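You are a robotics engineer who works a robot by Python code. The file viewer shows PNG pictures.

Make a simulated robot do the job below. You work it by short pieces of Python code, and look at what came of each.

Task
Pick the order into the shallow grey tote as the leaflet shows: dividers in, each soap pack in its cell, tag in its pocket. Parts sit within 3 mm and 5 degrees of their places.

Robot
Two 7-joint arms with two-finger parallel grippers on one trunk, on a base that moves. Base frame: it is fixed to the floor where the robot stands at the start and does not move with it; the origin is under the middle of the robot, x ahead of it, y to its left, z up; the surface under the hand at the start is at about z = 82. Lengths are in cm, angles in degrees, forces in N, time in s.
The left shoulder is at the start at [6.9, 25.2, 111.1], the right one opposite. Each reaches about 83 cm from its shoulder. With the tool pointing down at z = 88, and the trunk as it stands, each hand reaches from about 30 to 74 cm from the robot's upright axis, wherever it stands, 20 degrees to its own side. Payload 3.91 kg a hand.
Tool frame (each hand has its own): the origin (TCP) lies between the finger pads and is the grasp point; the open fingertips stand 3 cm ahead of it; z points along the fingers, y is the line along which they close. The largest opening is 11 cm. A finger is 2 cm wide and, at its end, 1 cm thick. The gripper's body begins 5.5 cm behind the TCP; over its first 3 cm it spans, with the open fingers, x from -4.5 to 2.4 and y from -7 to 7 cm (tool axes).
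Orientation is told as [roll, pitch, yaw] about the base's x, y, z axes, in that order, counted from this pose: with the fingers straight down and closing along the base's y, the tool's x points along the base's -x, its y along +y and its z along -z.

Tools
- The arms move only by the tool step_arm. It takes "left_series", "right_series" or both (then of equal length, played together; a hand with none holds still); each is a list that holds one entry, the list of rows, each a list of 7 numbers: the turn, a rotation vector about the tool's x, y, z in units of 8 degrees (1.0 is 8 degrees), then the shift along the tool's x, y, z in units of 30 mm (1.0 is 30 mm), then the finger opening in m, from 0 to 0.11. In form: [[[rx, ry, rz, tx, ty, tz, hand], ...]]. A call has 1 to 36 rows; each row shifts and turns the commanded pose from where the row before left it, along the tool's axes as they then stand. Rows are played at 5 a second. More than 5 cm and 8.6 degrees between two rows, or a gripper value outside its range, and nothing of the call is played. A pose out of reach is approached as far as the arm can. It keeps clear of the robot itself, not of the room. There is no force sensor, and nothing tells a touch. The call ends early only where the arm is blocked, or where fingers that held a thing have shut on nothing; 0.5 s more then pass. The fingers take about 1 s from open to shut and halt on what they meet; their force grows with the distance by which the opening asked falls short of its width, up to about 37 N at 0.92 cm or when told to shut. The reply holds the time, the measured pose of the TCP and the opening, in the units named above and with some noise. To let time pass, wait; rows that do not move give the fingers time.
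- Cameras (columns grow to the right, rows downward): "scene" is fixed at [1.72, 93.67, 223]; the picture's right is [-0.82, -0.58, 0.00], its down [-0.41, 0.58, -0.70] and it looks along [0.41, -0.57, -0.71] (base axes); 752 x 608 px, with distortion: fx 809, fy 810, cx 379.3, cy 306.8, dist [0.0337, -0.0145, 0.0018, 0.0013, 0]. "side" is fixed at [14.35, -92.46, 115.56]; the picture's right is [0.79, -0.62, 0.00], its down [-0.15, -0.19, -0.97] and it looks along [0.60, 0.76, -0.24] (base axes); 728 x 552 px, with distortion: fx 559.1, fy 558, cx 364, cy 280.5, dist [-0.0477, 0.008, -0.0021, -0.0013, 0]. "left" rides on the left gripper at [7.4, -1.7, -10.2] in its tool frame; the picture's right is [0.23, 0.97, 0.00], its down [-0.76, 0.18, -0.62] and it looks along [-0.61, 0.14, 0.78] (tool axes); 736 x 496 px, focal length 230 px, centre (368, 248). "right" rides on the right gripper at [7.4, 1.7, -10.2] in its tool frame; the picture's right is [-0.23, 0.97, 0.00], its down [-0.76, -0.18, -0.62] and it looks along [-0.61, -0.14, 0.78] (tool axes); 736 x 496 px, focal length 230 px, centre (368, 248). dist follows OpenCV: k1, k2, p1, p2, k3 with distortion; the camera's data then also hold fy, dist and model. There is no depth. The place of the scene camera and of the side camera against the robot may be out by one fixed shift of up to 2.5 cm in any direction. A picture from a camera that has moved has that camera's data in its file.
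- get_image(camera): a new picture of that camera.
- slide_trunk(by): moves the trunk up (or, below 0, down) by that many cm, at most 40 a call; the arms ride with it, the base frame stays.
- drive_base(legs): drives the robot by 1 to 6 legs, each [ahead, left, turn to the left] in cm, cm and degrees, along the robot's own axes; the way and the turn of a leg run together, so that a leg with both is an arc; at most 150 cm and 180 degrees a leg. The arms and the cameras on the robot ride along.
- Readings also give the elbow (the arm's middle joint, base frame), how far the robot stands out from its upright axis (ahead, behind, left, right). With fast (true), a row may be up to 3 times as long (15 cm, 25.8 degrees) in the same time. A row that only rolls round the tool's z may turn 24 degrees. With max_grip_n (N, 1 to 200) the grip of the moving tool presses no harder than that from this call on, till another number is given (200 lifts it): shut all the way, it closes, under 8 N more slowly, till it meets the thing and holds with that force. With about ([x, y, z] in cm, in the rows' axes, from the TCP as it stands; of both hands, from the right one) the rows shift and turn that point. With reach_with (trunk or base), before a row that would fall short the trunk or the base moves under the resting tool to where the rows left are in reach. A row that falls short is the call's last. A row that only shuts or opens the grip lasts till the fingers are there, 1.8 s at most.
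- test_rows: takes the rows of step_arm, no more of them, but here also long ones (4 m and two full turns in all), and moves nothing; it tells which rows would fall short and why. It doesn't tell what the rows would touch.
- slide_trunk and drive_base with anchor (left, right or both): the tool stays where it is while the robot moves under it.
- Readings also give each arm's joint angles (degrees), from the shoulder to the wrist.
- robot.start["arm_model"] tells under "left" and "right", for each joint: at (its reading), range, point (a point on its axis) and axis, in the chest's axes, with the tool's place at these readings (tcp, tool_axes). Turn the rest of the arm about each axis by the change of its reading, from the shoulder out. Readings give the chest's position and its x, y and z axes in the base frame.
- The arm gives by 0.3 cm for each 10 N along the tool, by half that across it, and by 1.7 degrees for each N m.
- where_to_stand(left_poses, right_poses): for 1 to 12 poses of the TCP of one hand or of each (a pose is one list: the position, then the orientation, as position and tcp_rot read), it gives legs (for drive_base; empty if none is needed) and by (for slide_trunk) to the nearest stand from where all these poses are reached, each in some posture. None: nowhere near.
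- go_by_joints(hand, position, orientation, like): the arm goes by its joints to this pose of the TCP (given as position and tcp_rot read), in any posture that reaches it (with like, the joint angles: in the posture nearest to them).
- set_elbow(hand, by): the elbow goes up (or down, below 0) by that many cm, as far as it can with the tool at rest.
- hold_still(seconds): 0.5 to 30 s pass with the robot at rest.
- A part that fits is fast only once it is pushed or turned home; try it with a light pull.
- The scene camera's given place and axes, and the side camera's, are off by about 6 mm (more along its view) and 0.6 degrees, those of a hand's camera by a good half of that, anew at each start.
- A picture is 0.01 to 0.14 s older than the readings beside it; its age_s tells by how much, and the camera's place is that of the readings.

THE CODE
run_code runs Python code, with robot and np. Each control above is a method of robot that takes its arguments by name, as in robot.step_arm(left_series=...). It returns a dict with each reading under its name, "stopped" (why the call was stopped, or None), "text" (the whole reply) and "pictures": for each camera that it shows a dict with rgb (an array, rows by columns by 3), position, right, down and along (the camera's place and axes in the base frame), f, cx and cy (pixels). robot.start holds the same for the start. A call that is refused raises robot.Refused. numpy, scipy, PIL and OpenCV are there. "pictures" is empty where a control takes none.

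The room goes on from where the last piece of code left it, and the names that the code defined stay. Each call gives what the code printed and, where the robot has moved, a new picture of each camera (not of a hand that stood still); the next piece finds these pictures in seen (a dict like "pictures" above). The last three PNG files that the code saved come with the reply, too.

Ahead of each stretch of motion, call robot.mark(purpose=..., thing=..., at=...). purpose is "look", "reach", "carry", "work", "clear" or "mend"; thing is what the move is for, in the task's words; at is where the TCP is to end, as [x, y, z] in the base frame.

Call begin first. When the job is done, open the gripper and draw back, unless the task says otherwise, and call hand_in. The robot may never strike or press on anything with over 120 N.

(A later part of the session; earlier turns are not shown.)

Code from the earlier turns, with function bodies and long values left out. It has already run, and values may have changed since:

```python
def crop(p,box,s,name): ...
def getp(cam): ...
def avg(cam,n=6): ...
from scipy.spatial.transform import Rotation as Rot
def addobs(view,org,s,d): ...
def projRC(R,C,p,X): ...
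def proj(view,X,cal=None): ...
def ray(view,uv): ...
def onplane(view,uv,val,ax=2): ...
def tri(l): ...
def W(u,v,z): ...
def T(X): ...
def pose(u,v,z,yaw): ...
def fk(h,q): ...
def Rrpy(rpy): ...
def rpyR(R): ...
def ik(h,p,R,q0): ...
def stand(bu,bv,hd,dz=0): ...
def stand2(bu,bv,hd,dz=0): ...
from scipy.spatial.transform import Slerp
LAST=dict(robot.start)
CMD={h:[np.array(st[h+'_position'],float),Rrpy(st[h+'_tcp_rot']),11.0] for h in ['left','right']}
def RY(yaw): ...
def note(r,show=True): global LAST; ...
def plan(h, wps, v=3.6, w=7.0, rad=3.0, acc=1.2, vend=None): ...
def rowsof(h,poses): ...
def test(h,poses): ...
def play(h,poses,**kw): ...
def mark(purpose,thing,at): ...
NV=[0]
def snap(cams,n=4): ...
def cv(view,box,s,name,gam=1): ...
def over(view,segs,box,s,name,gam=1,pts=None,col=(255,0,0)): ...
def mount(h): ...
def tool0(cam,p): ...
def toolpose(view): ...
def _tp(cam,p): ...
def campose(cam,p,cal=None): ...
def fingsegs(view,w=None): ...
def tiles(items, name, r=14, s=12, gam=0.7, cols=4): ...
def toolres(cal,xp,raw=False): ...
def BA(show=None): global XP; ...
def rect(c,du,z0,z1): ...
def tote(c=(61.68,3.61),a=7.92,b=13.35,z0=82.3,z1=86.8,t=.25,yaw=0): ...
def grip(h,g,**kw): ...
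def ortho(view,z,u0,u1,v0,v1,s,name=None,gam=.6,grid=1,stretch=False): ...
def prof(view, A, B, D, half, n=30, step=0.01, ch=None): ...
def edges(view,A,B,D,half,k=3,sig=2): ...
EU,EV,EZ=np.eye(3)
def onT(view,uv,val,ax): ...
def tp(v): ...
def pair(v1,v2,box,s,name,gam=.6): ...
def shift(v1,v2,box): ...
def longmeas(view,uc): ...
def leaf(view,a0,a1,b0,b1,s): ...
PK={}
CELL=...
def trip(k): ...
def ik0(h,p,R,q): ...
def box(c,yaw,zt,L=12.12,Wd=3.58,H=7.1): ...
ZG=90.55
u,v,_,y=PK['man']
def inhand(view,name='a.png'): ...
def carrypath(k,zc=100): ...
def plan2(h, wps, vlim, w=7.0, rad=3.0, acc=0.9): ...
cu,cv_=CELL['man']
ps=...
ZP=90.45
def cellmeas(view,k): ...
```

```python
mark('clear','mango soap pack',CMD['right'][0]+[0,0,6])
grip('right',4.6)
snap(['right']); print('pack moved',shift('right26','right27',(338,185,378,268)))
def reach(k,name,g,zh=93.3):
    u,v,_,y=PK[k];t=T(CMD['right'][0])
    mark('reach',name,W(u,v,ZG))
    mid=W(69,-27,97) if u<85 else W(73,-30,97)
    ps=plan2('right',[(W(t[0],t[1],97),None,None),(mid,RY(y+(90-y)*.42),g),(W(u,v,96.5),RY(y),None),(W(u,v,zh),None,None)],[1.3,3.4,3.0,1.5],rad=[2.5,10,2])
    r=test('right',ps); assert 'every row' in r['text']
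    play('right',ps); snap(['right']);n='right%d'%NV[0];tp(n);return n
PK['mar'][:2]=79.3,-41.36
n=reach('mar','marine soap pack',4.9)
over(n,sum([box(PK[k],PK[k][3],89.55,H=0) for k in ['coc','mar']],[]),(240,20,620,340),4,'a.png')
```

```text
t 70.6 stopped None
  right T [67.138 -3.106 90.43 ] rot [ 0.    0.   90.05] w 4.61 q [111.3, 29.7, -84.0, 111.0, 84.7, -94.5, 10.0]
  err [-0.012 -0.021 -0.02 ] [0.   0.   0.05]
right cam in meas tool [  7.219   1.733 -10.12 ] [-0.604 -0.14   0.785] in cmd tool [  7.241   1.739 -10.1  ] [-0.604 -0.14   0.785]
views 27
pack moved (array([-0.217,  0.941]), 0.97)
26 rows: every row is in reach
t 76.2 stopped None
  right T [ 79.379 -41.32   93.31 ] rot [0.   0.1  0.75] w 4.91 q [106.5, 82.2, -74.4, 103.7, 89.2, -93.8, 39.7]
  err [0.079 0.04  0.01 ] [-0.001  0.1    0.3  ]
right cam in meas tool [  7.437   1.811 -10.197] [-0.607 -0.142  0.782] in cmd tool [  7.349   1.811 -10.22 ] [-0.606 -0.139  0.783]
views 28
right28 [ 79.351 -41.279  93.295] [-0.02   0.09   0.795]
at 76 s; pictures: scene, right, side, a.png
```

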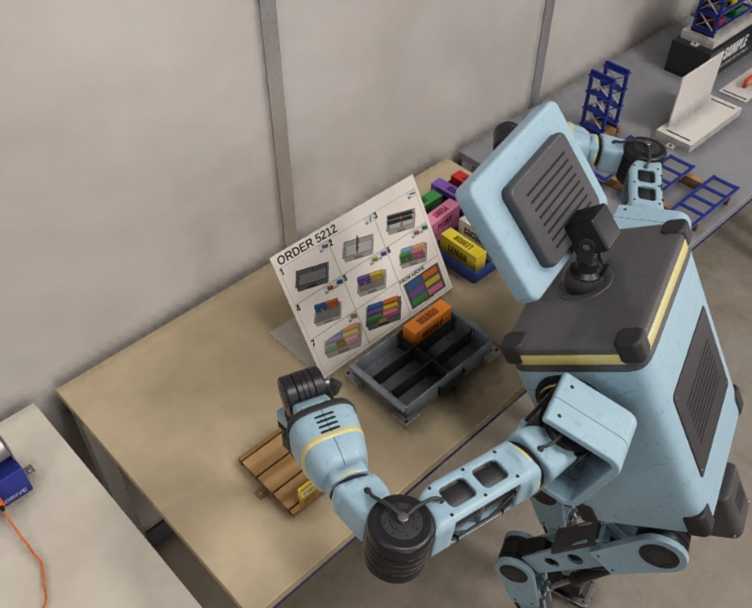

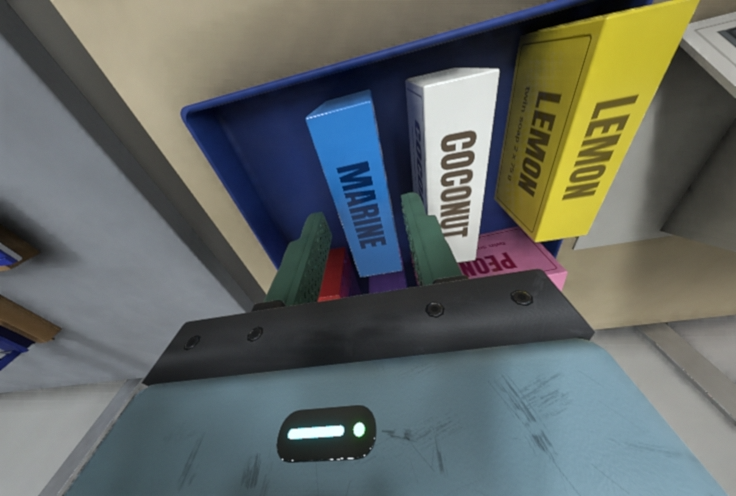

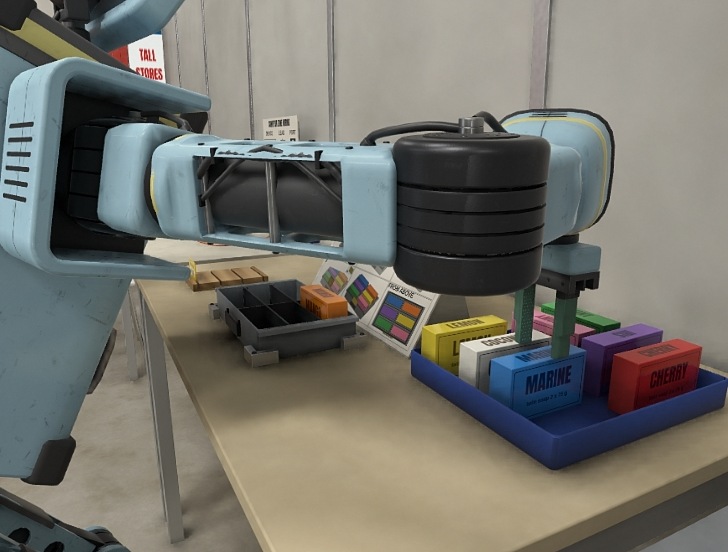

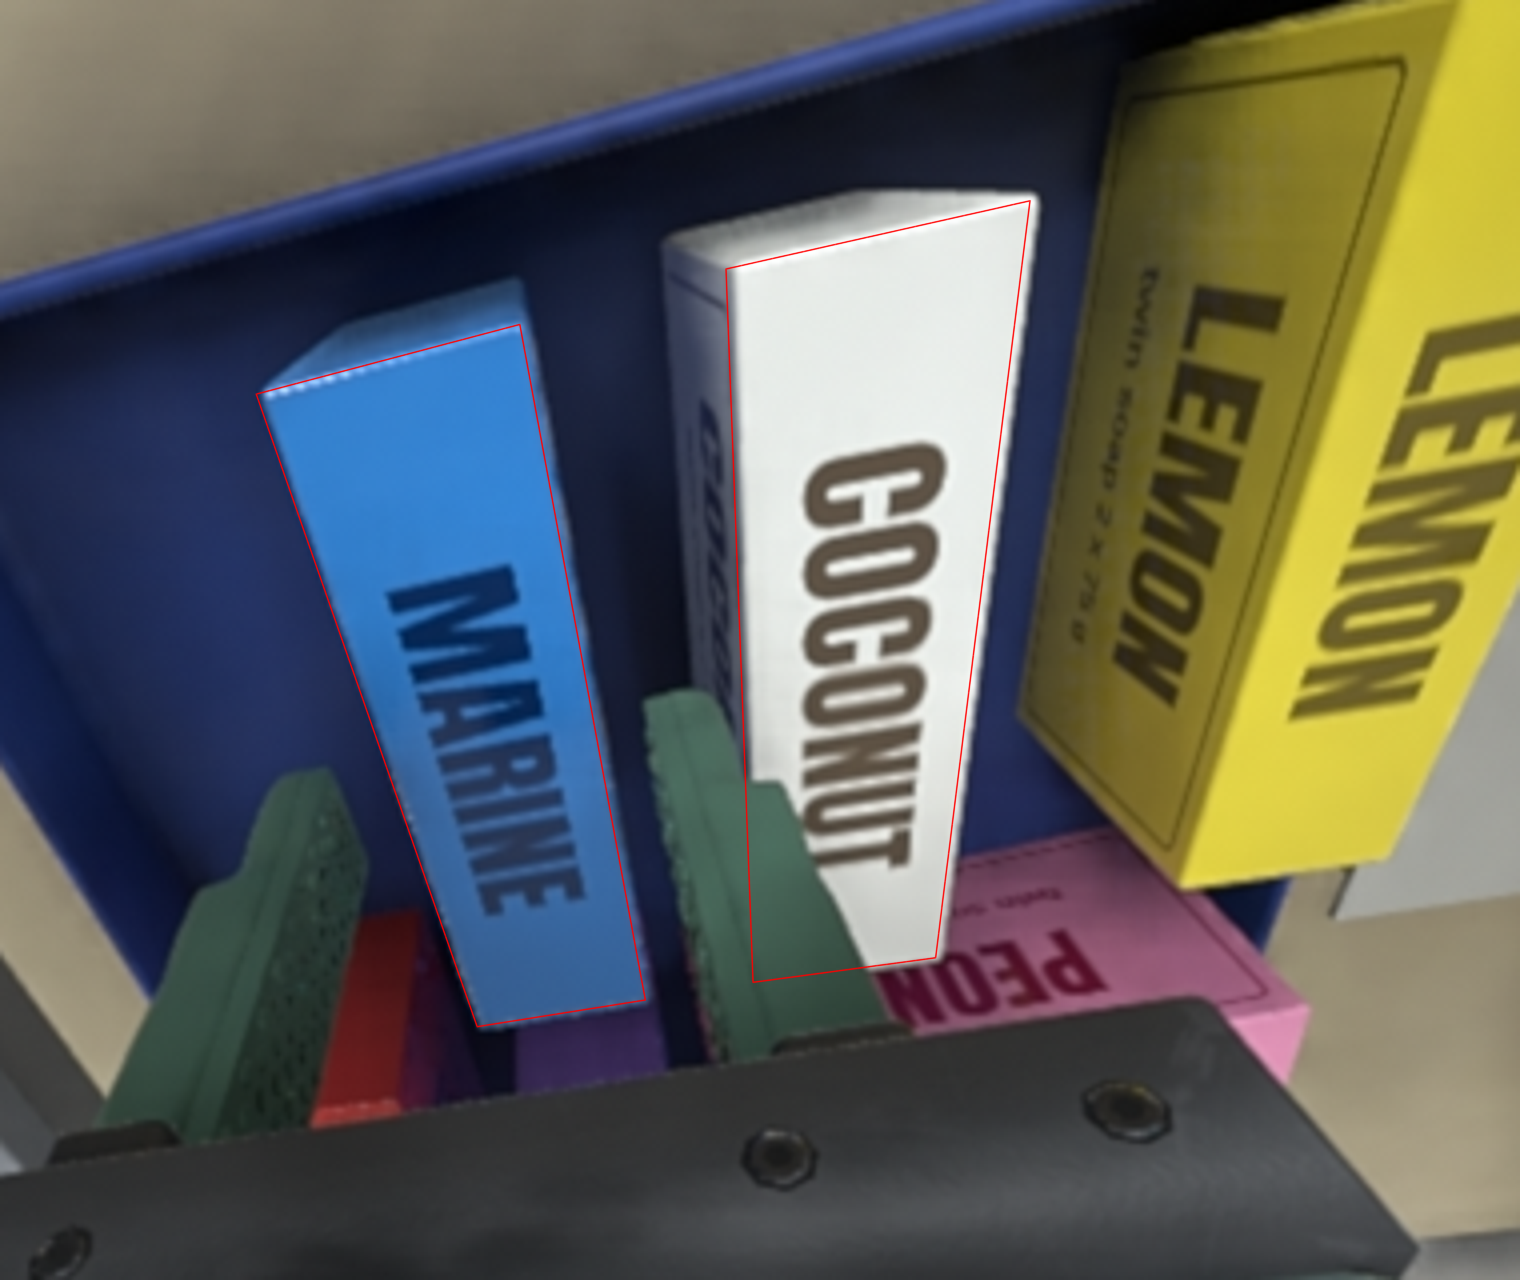

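```python
DU,DV=.12,.02
def pick(k):
    u,v,_,y=PK[k]
    r=play('right',plan('right',[(W(u,v,ZG),RY(y),None)],v=.7,acc=.4))
    assert abs(r['right_position'][2]-ZG)<.35
    grip('right',0,max_grip_n=20); assert 3.3<LAST['right_width']<3.8
    snap(['right']);return 'right%d'%NV[0]
def held(view):
    # pack's near end and far side in the tool frame
    t,R=toolpose(view);a=T(t+R@[6.08,-1,1.02]);b=T(t+R@[6.08,1,1.02]);D=T(R[:,0])
    e=[(round(x-T(t)@D,2),g) for x,g in edges(view,a,b,D,.45,3)]
    a=T(t+R@[5.5,-1.8,1.02]);b=T(t+R@[3,-1.8,1.02]);D=T(R[:,1])
    print(view,'end',e,'side',[(round(x-T(t)@D,2),g) for x,g in edges(view,a,b,D,.3,1)])
def carry(k,name,dv=0):
    u,v,_,y=PK[k];cu,cv_=CELL[k];cu+=DU;cv_+=DV+dv
    mark('carry',name,W(cu,cv_,ZP))
    mid=W(69,-27,101.3) if u<85 else W(72,-30,101.3)
    ps=plan2('right',[(W(u,v,101.5),None,None),(mid,RY(y+(90-y)*.42),None),(W(cu,cv_,101),RY(90),None),(W(cu,cv_,98.4),None,None)],[1.6,3.2,3.4,1.6],rad=[2,10,2])
    r=test('right',ps); assert 'every row' in r['text']
    play('right',ps); snap(['right','side','scene']);n='right%d'%NV[0];tp(n);held(n);return n
held('right24')
g=pick('mar');held(g)
n=carry('mar','marine soap pack')
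_=ortho(n,86.8,52,71,-3,20,60,'a.png')
```

```text
right24 end [(np.float64(6.01), 11.9), (np.float64(6.1), -13.2), (np.float64(6.41), -4.6)] side [(np.float64(-1.79), 13.1)]
t 77.7 stopped None
  right T [ 79.369 -41.424  90.42 ] rot [0.1  0.1  0.75] w 4.91 q [103.4, 82.2, -75.7, 103.7, 87.8, -89.6, 39.6]
  err [ 0.069 -0.064 -0.13 ] [0.099 0.101 0.3  ]
t 78.7 stopped None
  right T [ 79.371 -41.434  90.4  ] rot [0.1  0.1  0.75] w 3.53 q [103.4, 82.2, -75.7, 103.7, 87.8, -89.6, 39.6]
  err [ 0.071 -0.074 -0.15 ] [0.099 0.101 0.3  ]
right cam in meas tool [  7.34    1.856 -10.264] [-0.607 -0.143  0.782] in cmd tool [  7.262   1.726 -10.13 ] [-0.606 -0.139  0.783]
views 29
right29 end [(np.float64(6.06), 12.8), (np.float64(6.15), -14.2), (np.float64(6.47), -4.5)] side [(np.float64(-1.78), 10.3)]
31 rows: every row is in reach
t 85.3 stopped None
  right T [67.058 10.333 98.25 ] rot [ 0.   -0.3  90.15] w 3.52 q [121.6, 6.2, -82.8, 84.5, 91.9, -97.6, 7.6]
  err [-0.082 -0.072 -0.15 ] [0.3  0.   0.15]
right cam in meas tool [  7.258   1.767 -10.318] [-0.604 -0.142  0.784] in cmd tool [  7.389   1.831 -10.13 ] [-0.609 -0.141  0.781]
views 30
right30 [67.04  10.387 98.29 ] [-0.016 -0.223 90.162]
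right30 end [(np.float64(5.71), 0.1), (np.float64(6.15), -2.1), (np.float64(6.49), -0.9)] side [(np.float64(-1.78), 6.8)]
at 85 s; pictures: scene, right, side, a.png
```

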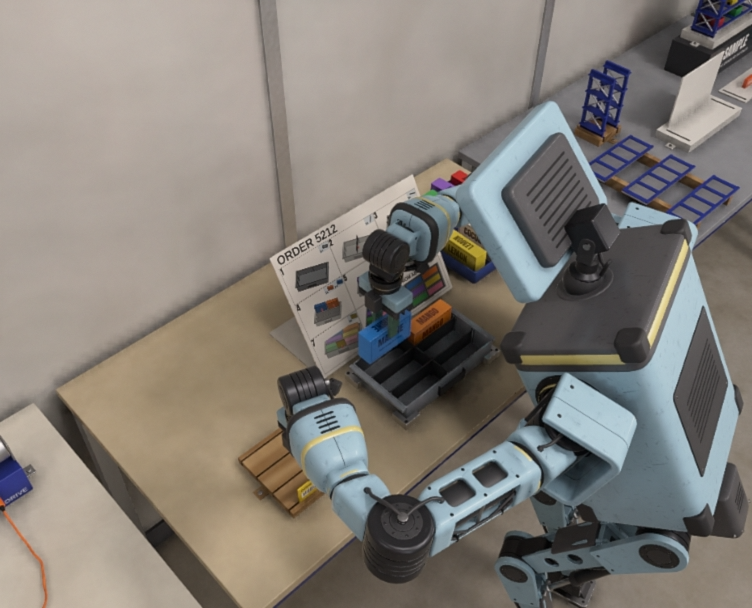

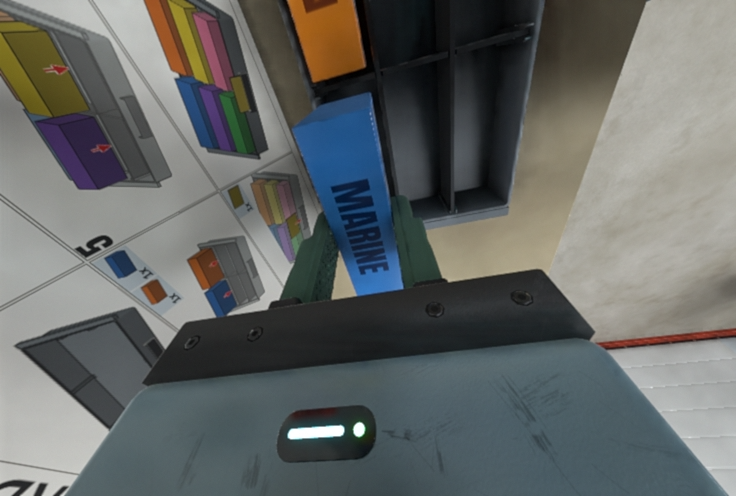

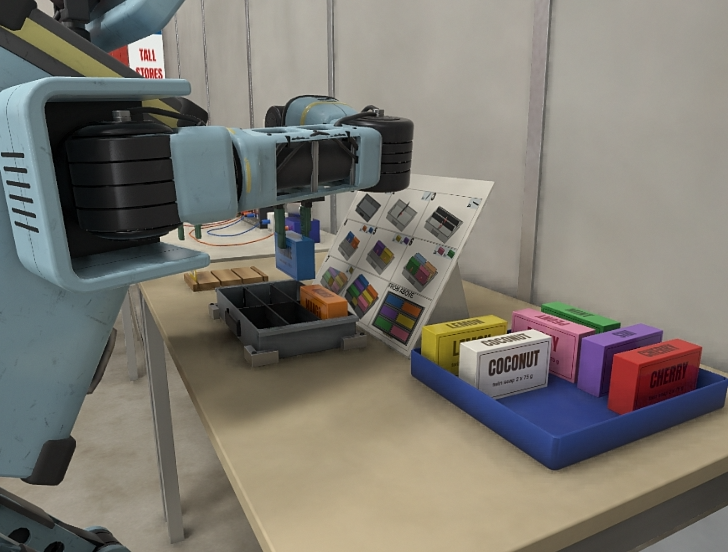

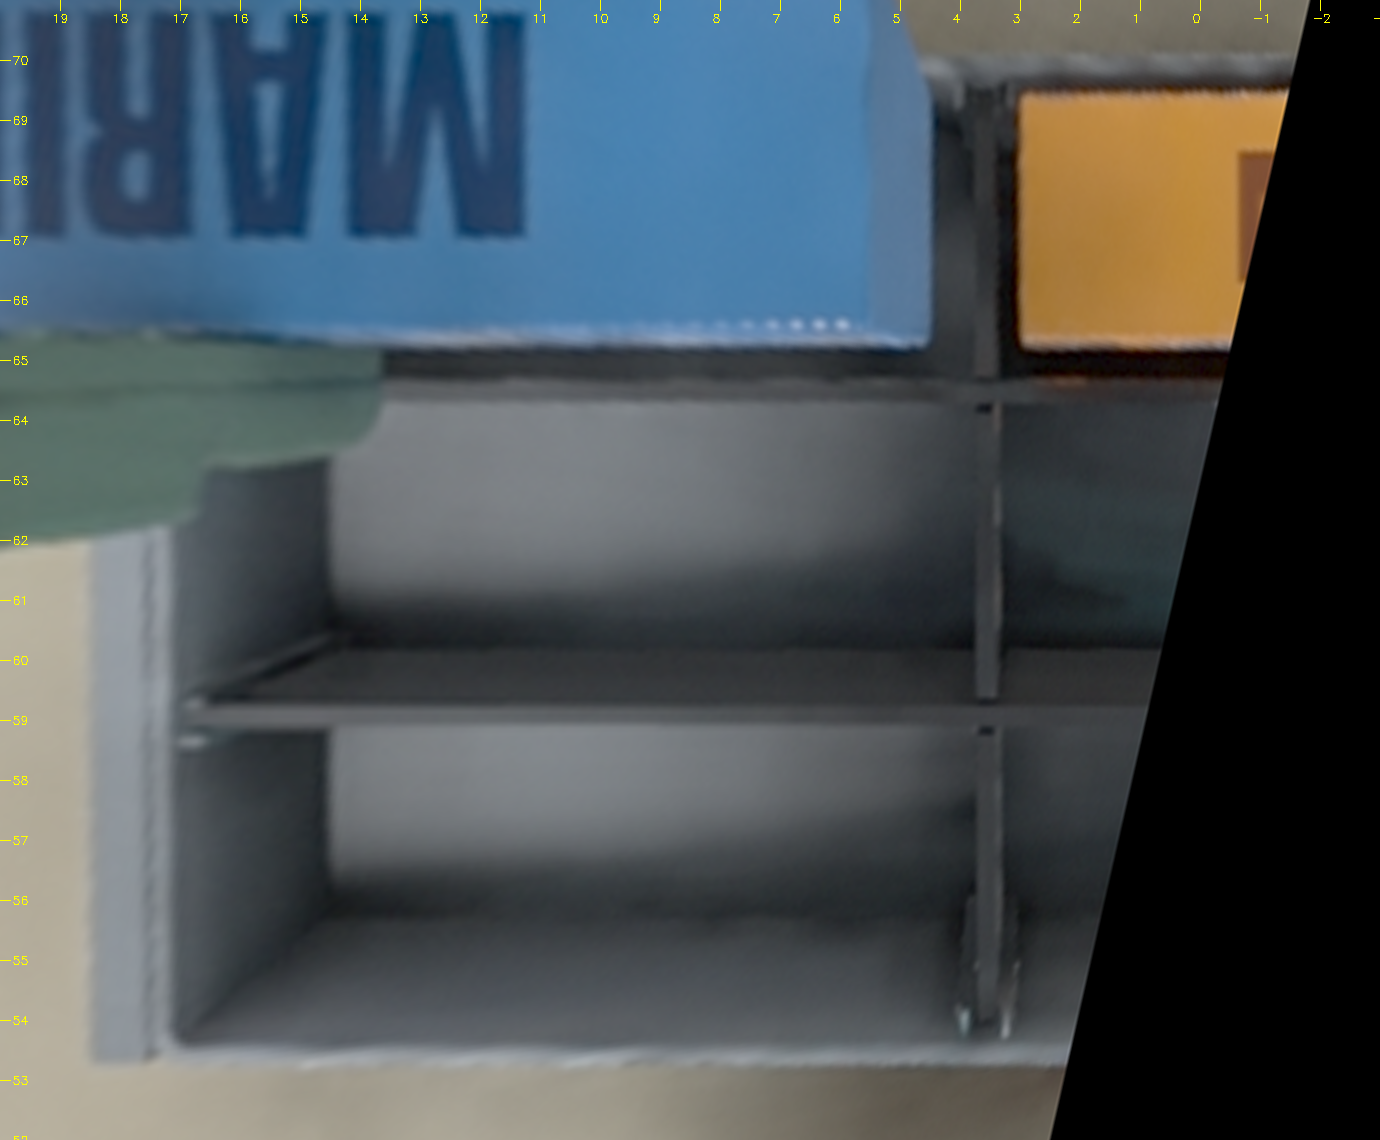

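```python
def put(du=0,dv=0):
    t=T(CMD['right'][0])
    r=play('right',plan2('right',[(W(t[0]+du,t[1]+dv,97),None,None),(W(t[0]+du,t[1]+dv,ZP),None,None)],[1.2,1.2],rad=.5))
    assert abs(r['right_position'][2]-ZP)<.4
    snap(['right']);n='right%d'%NV[0];tp(n);held(n);return n
def letgo(name,g):
    mark('clear',name,CMD['right'][0]+[0,0,6]); n0='right%d'%NV[0]
    grip('right',g); snap(['right']); print('pack moved',shift(n0,'right%d'%NV[0],(338,185,378,268)))
n=put(.02,0)
_=ortho(n,86.8,52,71,-3,20,50,'b.png')
letgo('marine soap pack',4.6)
n=reach('lem','lemon soap pack',4.9)
over(n,sum([box(PK[k],PK[k][3],89.55,H=0) for k in ['coc','lem']],[]),(180,20,560,340),4,'a.png')
```

```text
t 87.6 stopped None
  right T [67.103 10.362 90.44 ] rot [ 0.    0.   90.05] w 3.52 q [115.3, 6.7, -88.0, 85.4, 86.2, -91.3, 7.7]
  err [-0.057 -0.043 -0.01 ] [0.   0.   0.05]
right cam in meas tool [  7.499   1.708 -10.21 ] [-0.607 -0.142  0.782] in cmd tool [  7.544   1.759 -10.2  ] [-0.607 -0.142  0.782]
views 31
right31 [67.114 10.304 90.431] [ 0.014 -0.017 90.032]
right31 end [(np.float64(5.7), 0.1), (np.float64(6.17), -9.5), (np.float64(6.45), -2.1)] side [(np.float64(-1.79), 8.8)]
t 88.2 stopped None
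  right T [67.109 10.332 90.37 ] rot [-0.1   0.1  90.15] w 4.63 q [115.3, 6.8, -88.1, 85.7, 86.1, -91.3, 7.8]
  err [-0.051 -0.073 -0.08 ] [-0.1  -0.1   0.15]
right cam in meas tool [  7.437   1.779 -10.24 ] [-0.607 -0.143  0.782] in cmd tool [  7.497   1.829 -10.17 ] [-0.606 -0.143  0.783]
views 32
pack moved (array([-1.337,  2.455]), 0.97)
28 rows: every row is in reach
t 94.2 stopped None
  right T [ 78.426 -27.697  93.1  ] rot [-0.1   0.2  -0.85] w 4.91 q [116.1, 66.7, -84.1, 108.9, 90.0, -93.6, 62.1]
  err [-0.077 -0.113 -0.2  ] [-0.097  0.202  0.268]
right cam in meas tool [  7.406   1.707 -10.317] [-0.605 -0.143  0.783] in cmd tool [  7.453   1.576 -10.14 ] [-0.603 -0.141  0.785]
views 33
right33 [ 78.41  -27.71   93.142] [-0.166  0.249 -0.79 ]
at 94 s; pictures: scene, right, side, b.png, a.png
```

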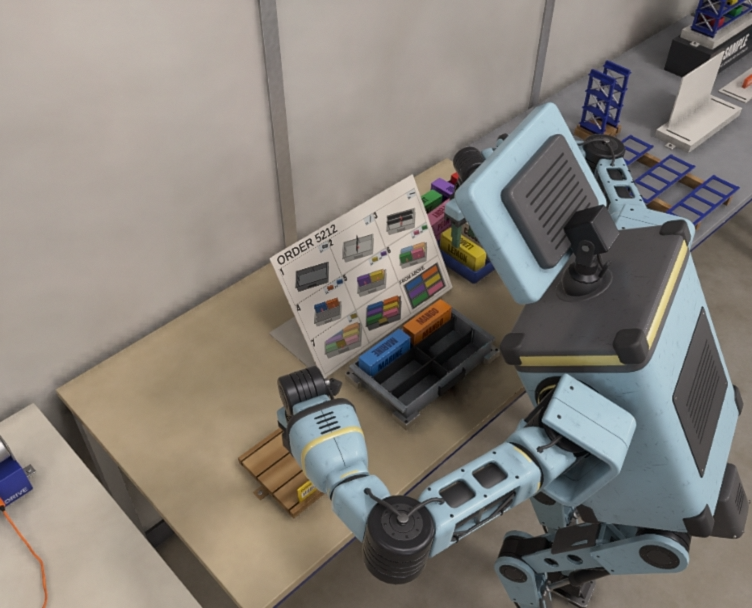

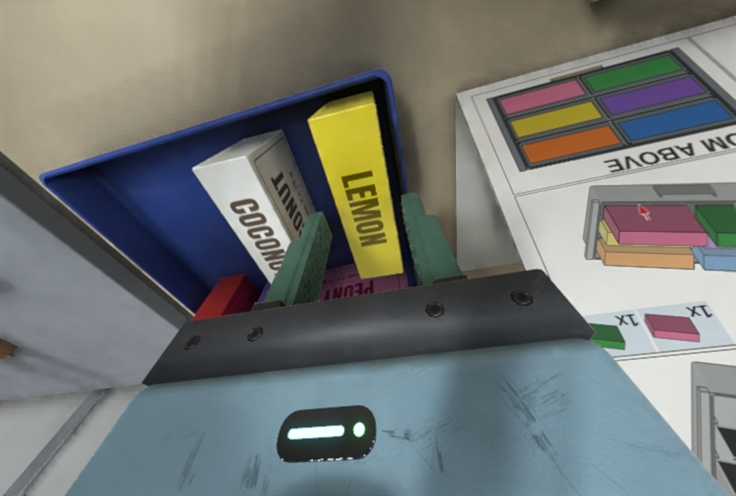

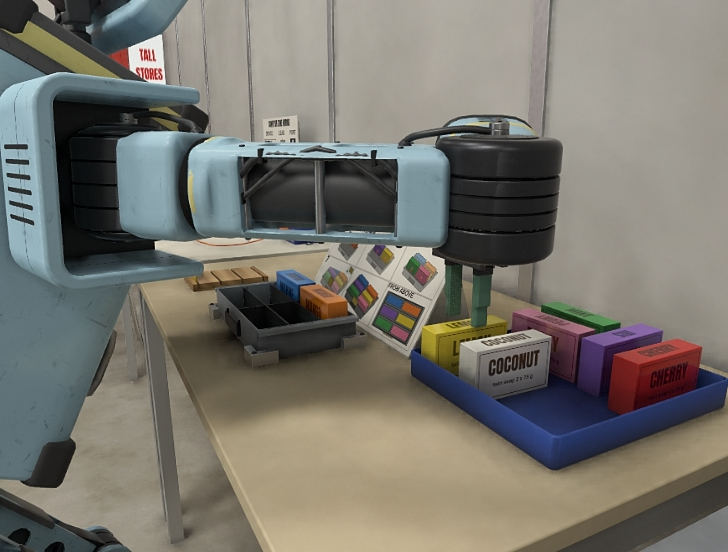

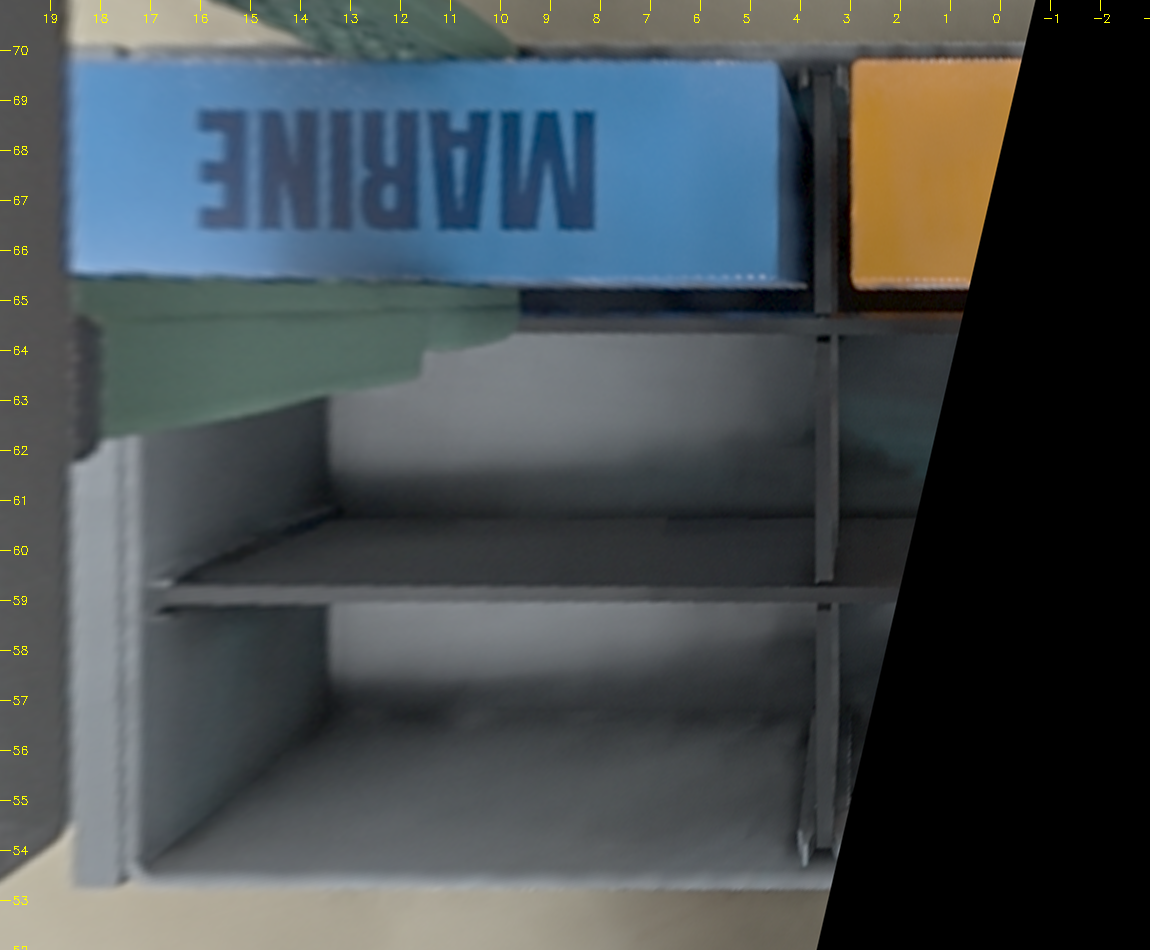

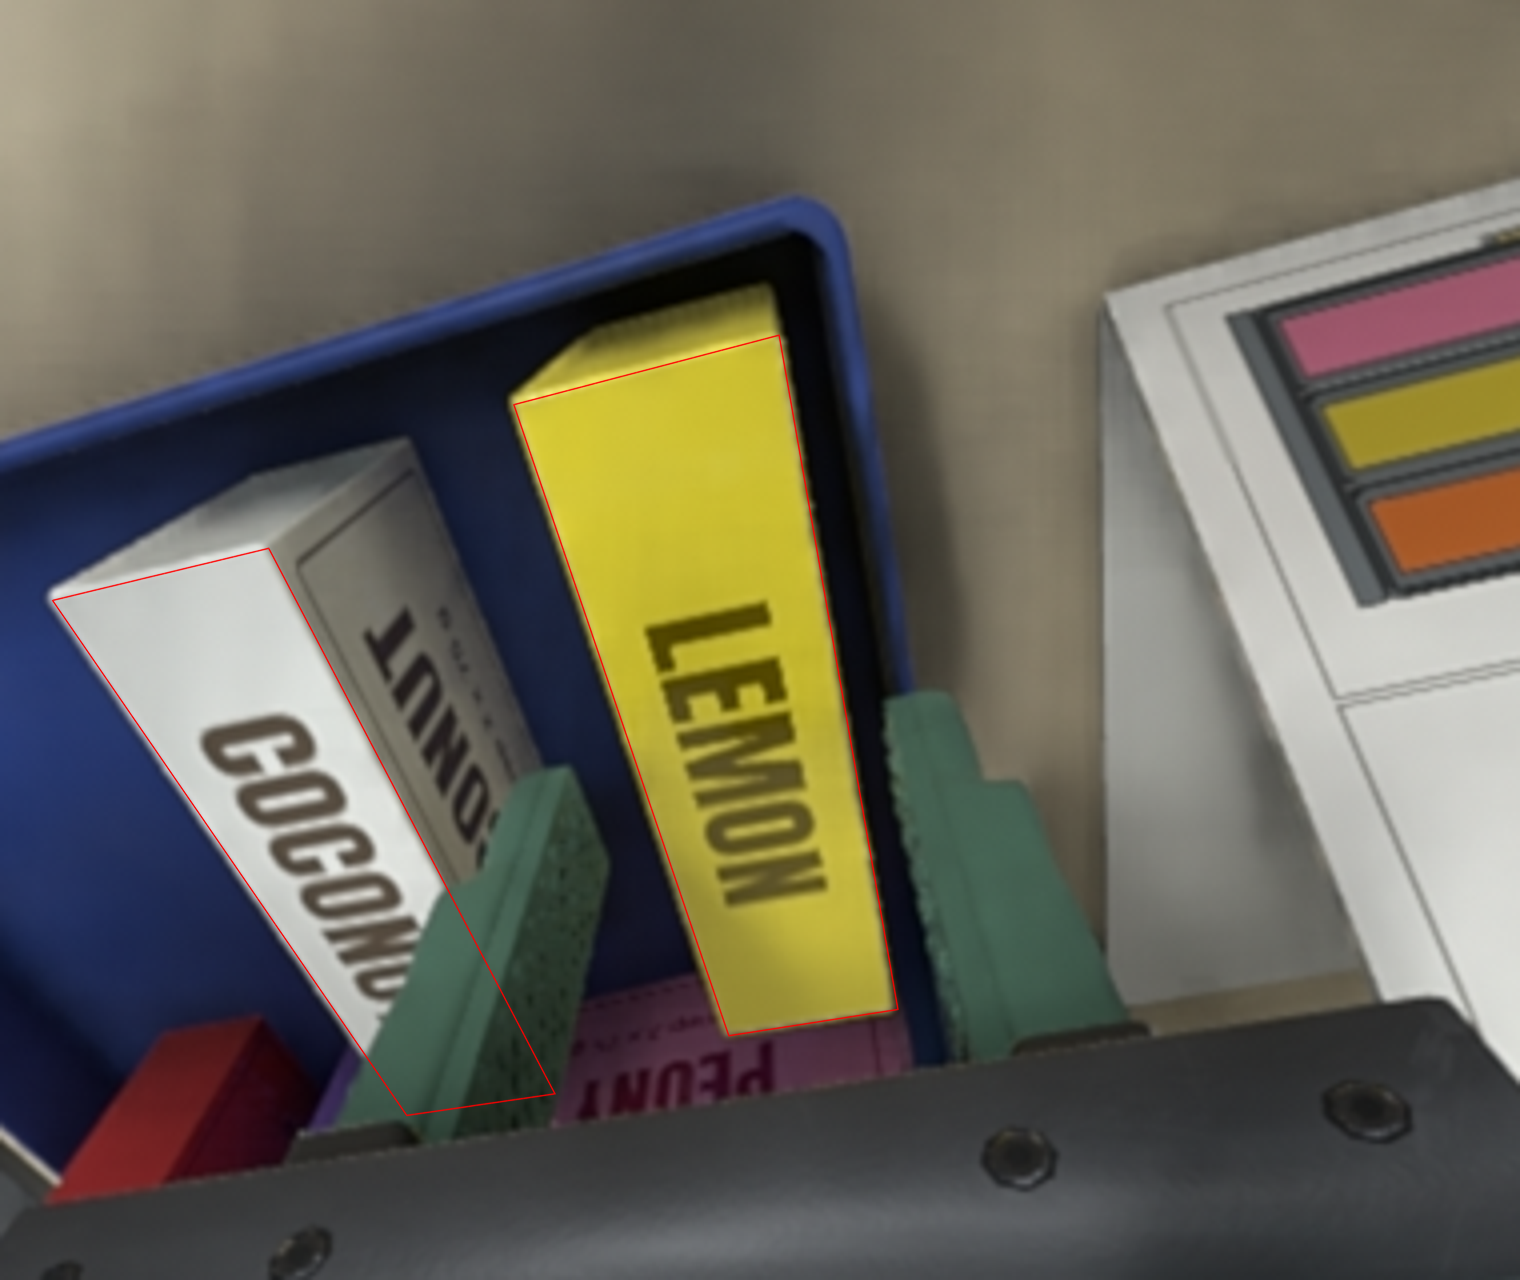

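```python
g=pick('lem');held(g)
n=carry('lem','lemon soap pack')
_=ortho(n,86.8,52,71,-13,12,55,'a.png')
_=ortho(n,89.52,58,71,-13,12,55,'b.png')
```

```text
t 95.7 stopped None
  right T [ 78.552 -27.662  90.48 ] rot [-0.1   0.2  -0.85] w 4.91 q [113.2, 66.5, -85.0, 108.6, 87.7, -90.5, 61.9]
  err [ 0.048 -0.078 -0.07 ] [-0.097  0.202  0.268]
t 96.7 stopped None
  right T [ 78.526 -27.687  90.47 ] rot [ 0.1  -0.1  -1.25] w 3.56 q [113.0, 66.7, -84.9, 108.8, 87.6, -90.3, 62.3]
  err [ 0.023 -0.104 -0.08 ] [ 0.098 -0.102 -0.132]
right cam in meas tool [  7.212   1.746 -10.26 ] [-0.605 -0.14   0.784] in cmd tool [  7.201   1.641 -10.17 ] [-0.606 -0.14   0.783]
views 34
right34 end [(np.float64(6.05), 8.7), (np.float64(6.14), -10.5), (np.float64(6.48), -8.2)] side [(np.float64(-1.79), 20.4)]
27 rows: every row is in reach
t 102.3 stopped None
  right T [61.696 -3.108 98.4  ] rot [ 0.2   0.1  89.75] w 3.52 q [121.5, 27.5, -81.0, 118.5, 97.0, -97.9, 20.9]
  err [-0.064 -0.023  0.   ] [-0.1   0.2  -0.25]
right cam in meas tool [  7.312   1.605 -10.342] [-0.606 -0.142  0.783] in cmd tool [  7.31    1.665 -10.36 ] [-0.604 -0.142  0.784]
views 35
right35 [61.759 -3.076 98.455] [ 0.13   0.129 89.84 ]
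right35 end [(np.float64(6.08), 1.7), (np.float64(6.17), -0.7), (np.float64(6.47), -1.7)] side [(np.float64(-1.77), 7.5)]
at 102 s; pictures: scene, right, side, a.png, b.png
```

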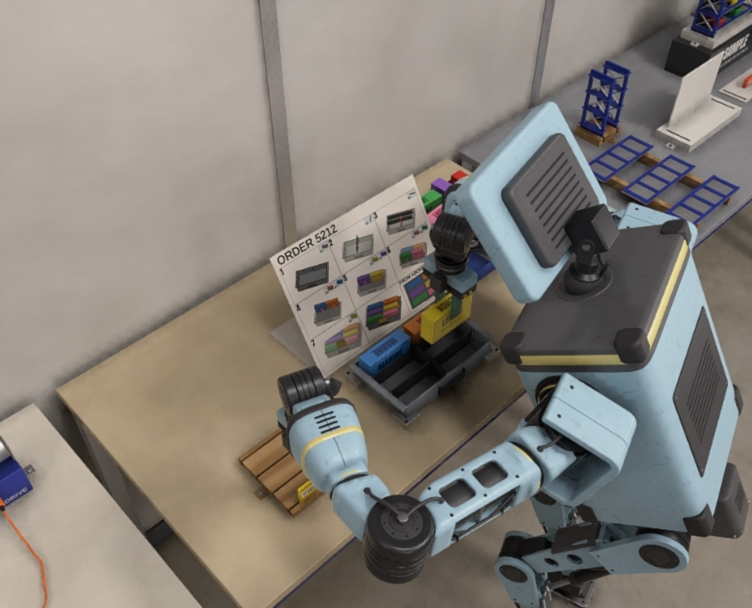

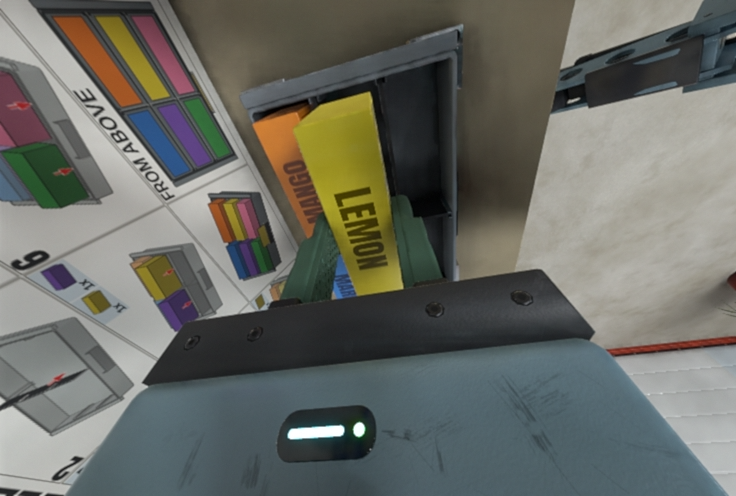

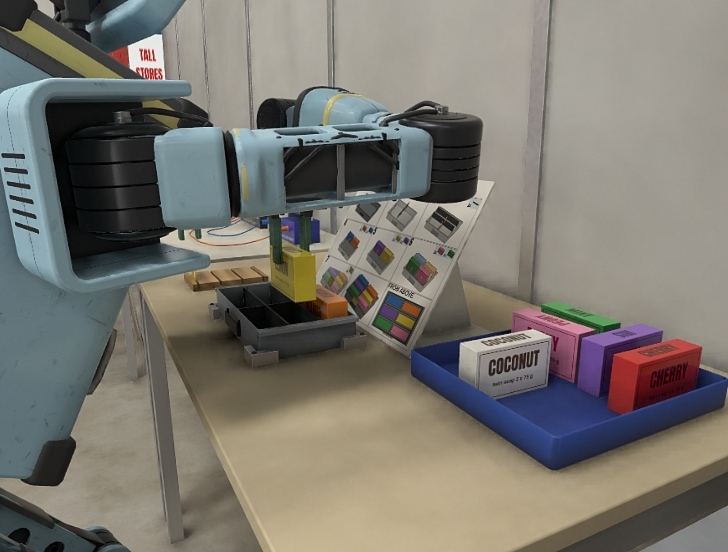

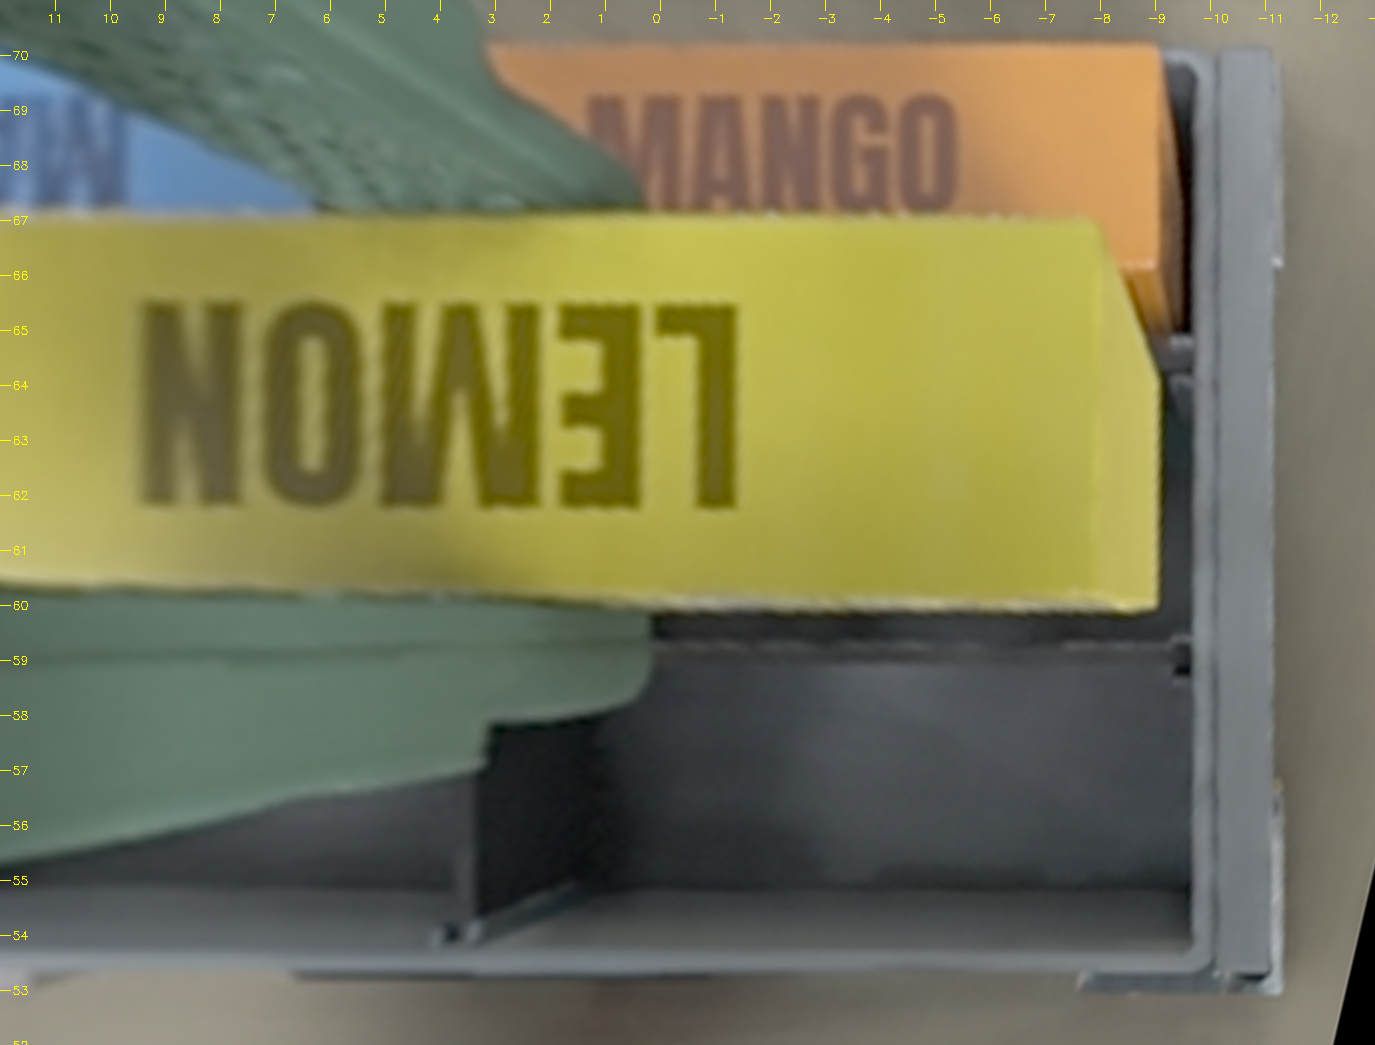

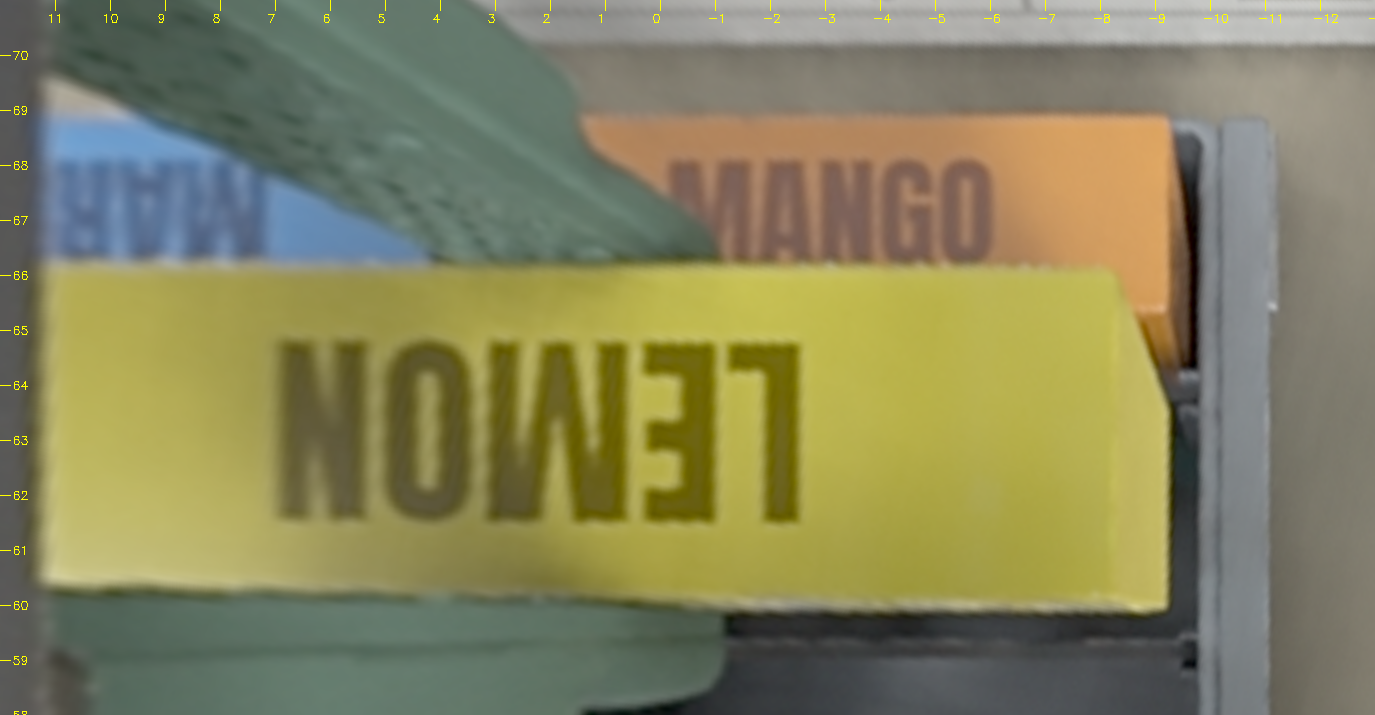

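```python
n=put(-.02,0)
_=ortho(n,86.8,52,71,-13,8,50,'b.png')
letgo('lemon soap pack',4.3)
n=reach('iri','iris soap pack',4.3)
over(n,sum([box(PK[k],PK[k][3],89.55,H=0) for k in ['iri','peo','min','che']],[])+fingsegs(n),(180,20,660,340),3.3,'a.png')
```

```text
t 104.7 stopped None
  right T [61.703 -3.3   90.43 ] rot [ 0.2   0.   89.75] w 3.52 q [113.3, 28.5, -86.9, 120.0, 86.0, -92.8, 20.6]
  err [-0.037 -0.215 -0.02 ] [ 0.    0.2  -0.25]
right cam in meas tool [  7.414   1.693 -10.264] [-0.607 -0.142  0.782] in cmd tool [  7.622   1.727 -10.25 ] [-0.606 -0.142  0.783]
views 36
right36 [61.723 -3.317 90.448] [ 0.122  0.01  89.835]
right36 end [(np.float64(6.17), -6.7), (np.float64(6.34), -4.4), (np.float64(6.43), -5.9)] side [(np.float64(-1.79), 15.1)]
t 105.3 stopped None
  right T [61.76  -3.279 90.33 ] rot [ 0.2   0.   89.75] w 4.29 q [113.2, 28.6, -87.0, 120.1, 85.8, -92.7, 20.6]
  err [ 0.02  -0.194 -0.12 ] [ 0.    0.2  -0.25]
right cam in meas tool [  7.426   1.7   -10.074] [-0.607 -0.142  0.782] in cmd tool [ 7.612  1.678 -9.96 ] [-0.607 -0.142  0.782]
views 37
pack moved (array([-0.224,  1.189]), 0.98)
29 rows: every row is in reach
t 111.6 stopped None
  right T [ 94.531 -41.146  93.03 ] rot [0.   0.2  1.65] w 4.29 q [116.0, 56.6, -82.3, 56.9, 85.8, -93.7, 17.5]
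  err [-0.061 -0.056 -0.27 ] [-0.006  0.2   -0.046]
right cam in meas tool [  7.328   1.71  -10.374] [-0.607 -0.142  0.782] in cmd tool [  7.354   1.661 -10.13 ] [-0.604 -0.142  0.784]
views 38
right38 [ 94.56  -41.155  93.104] [0.    0.172 1.664]
at 112 s; pictures: scene, right, side, b.png, a.png
```

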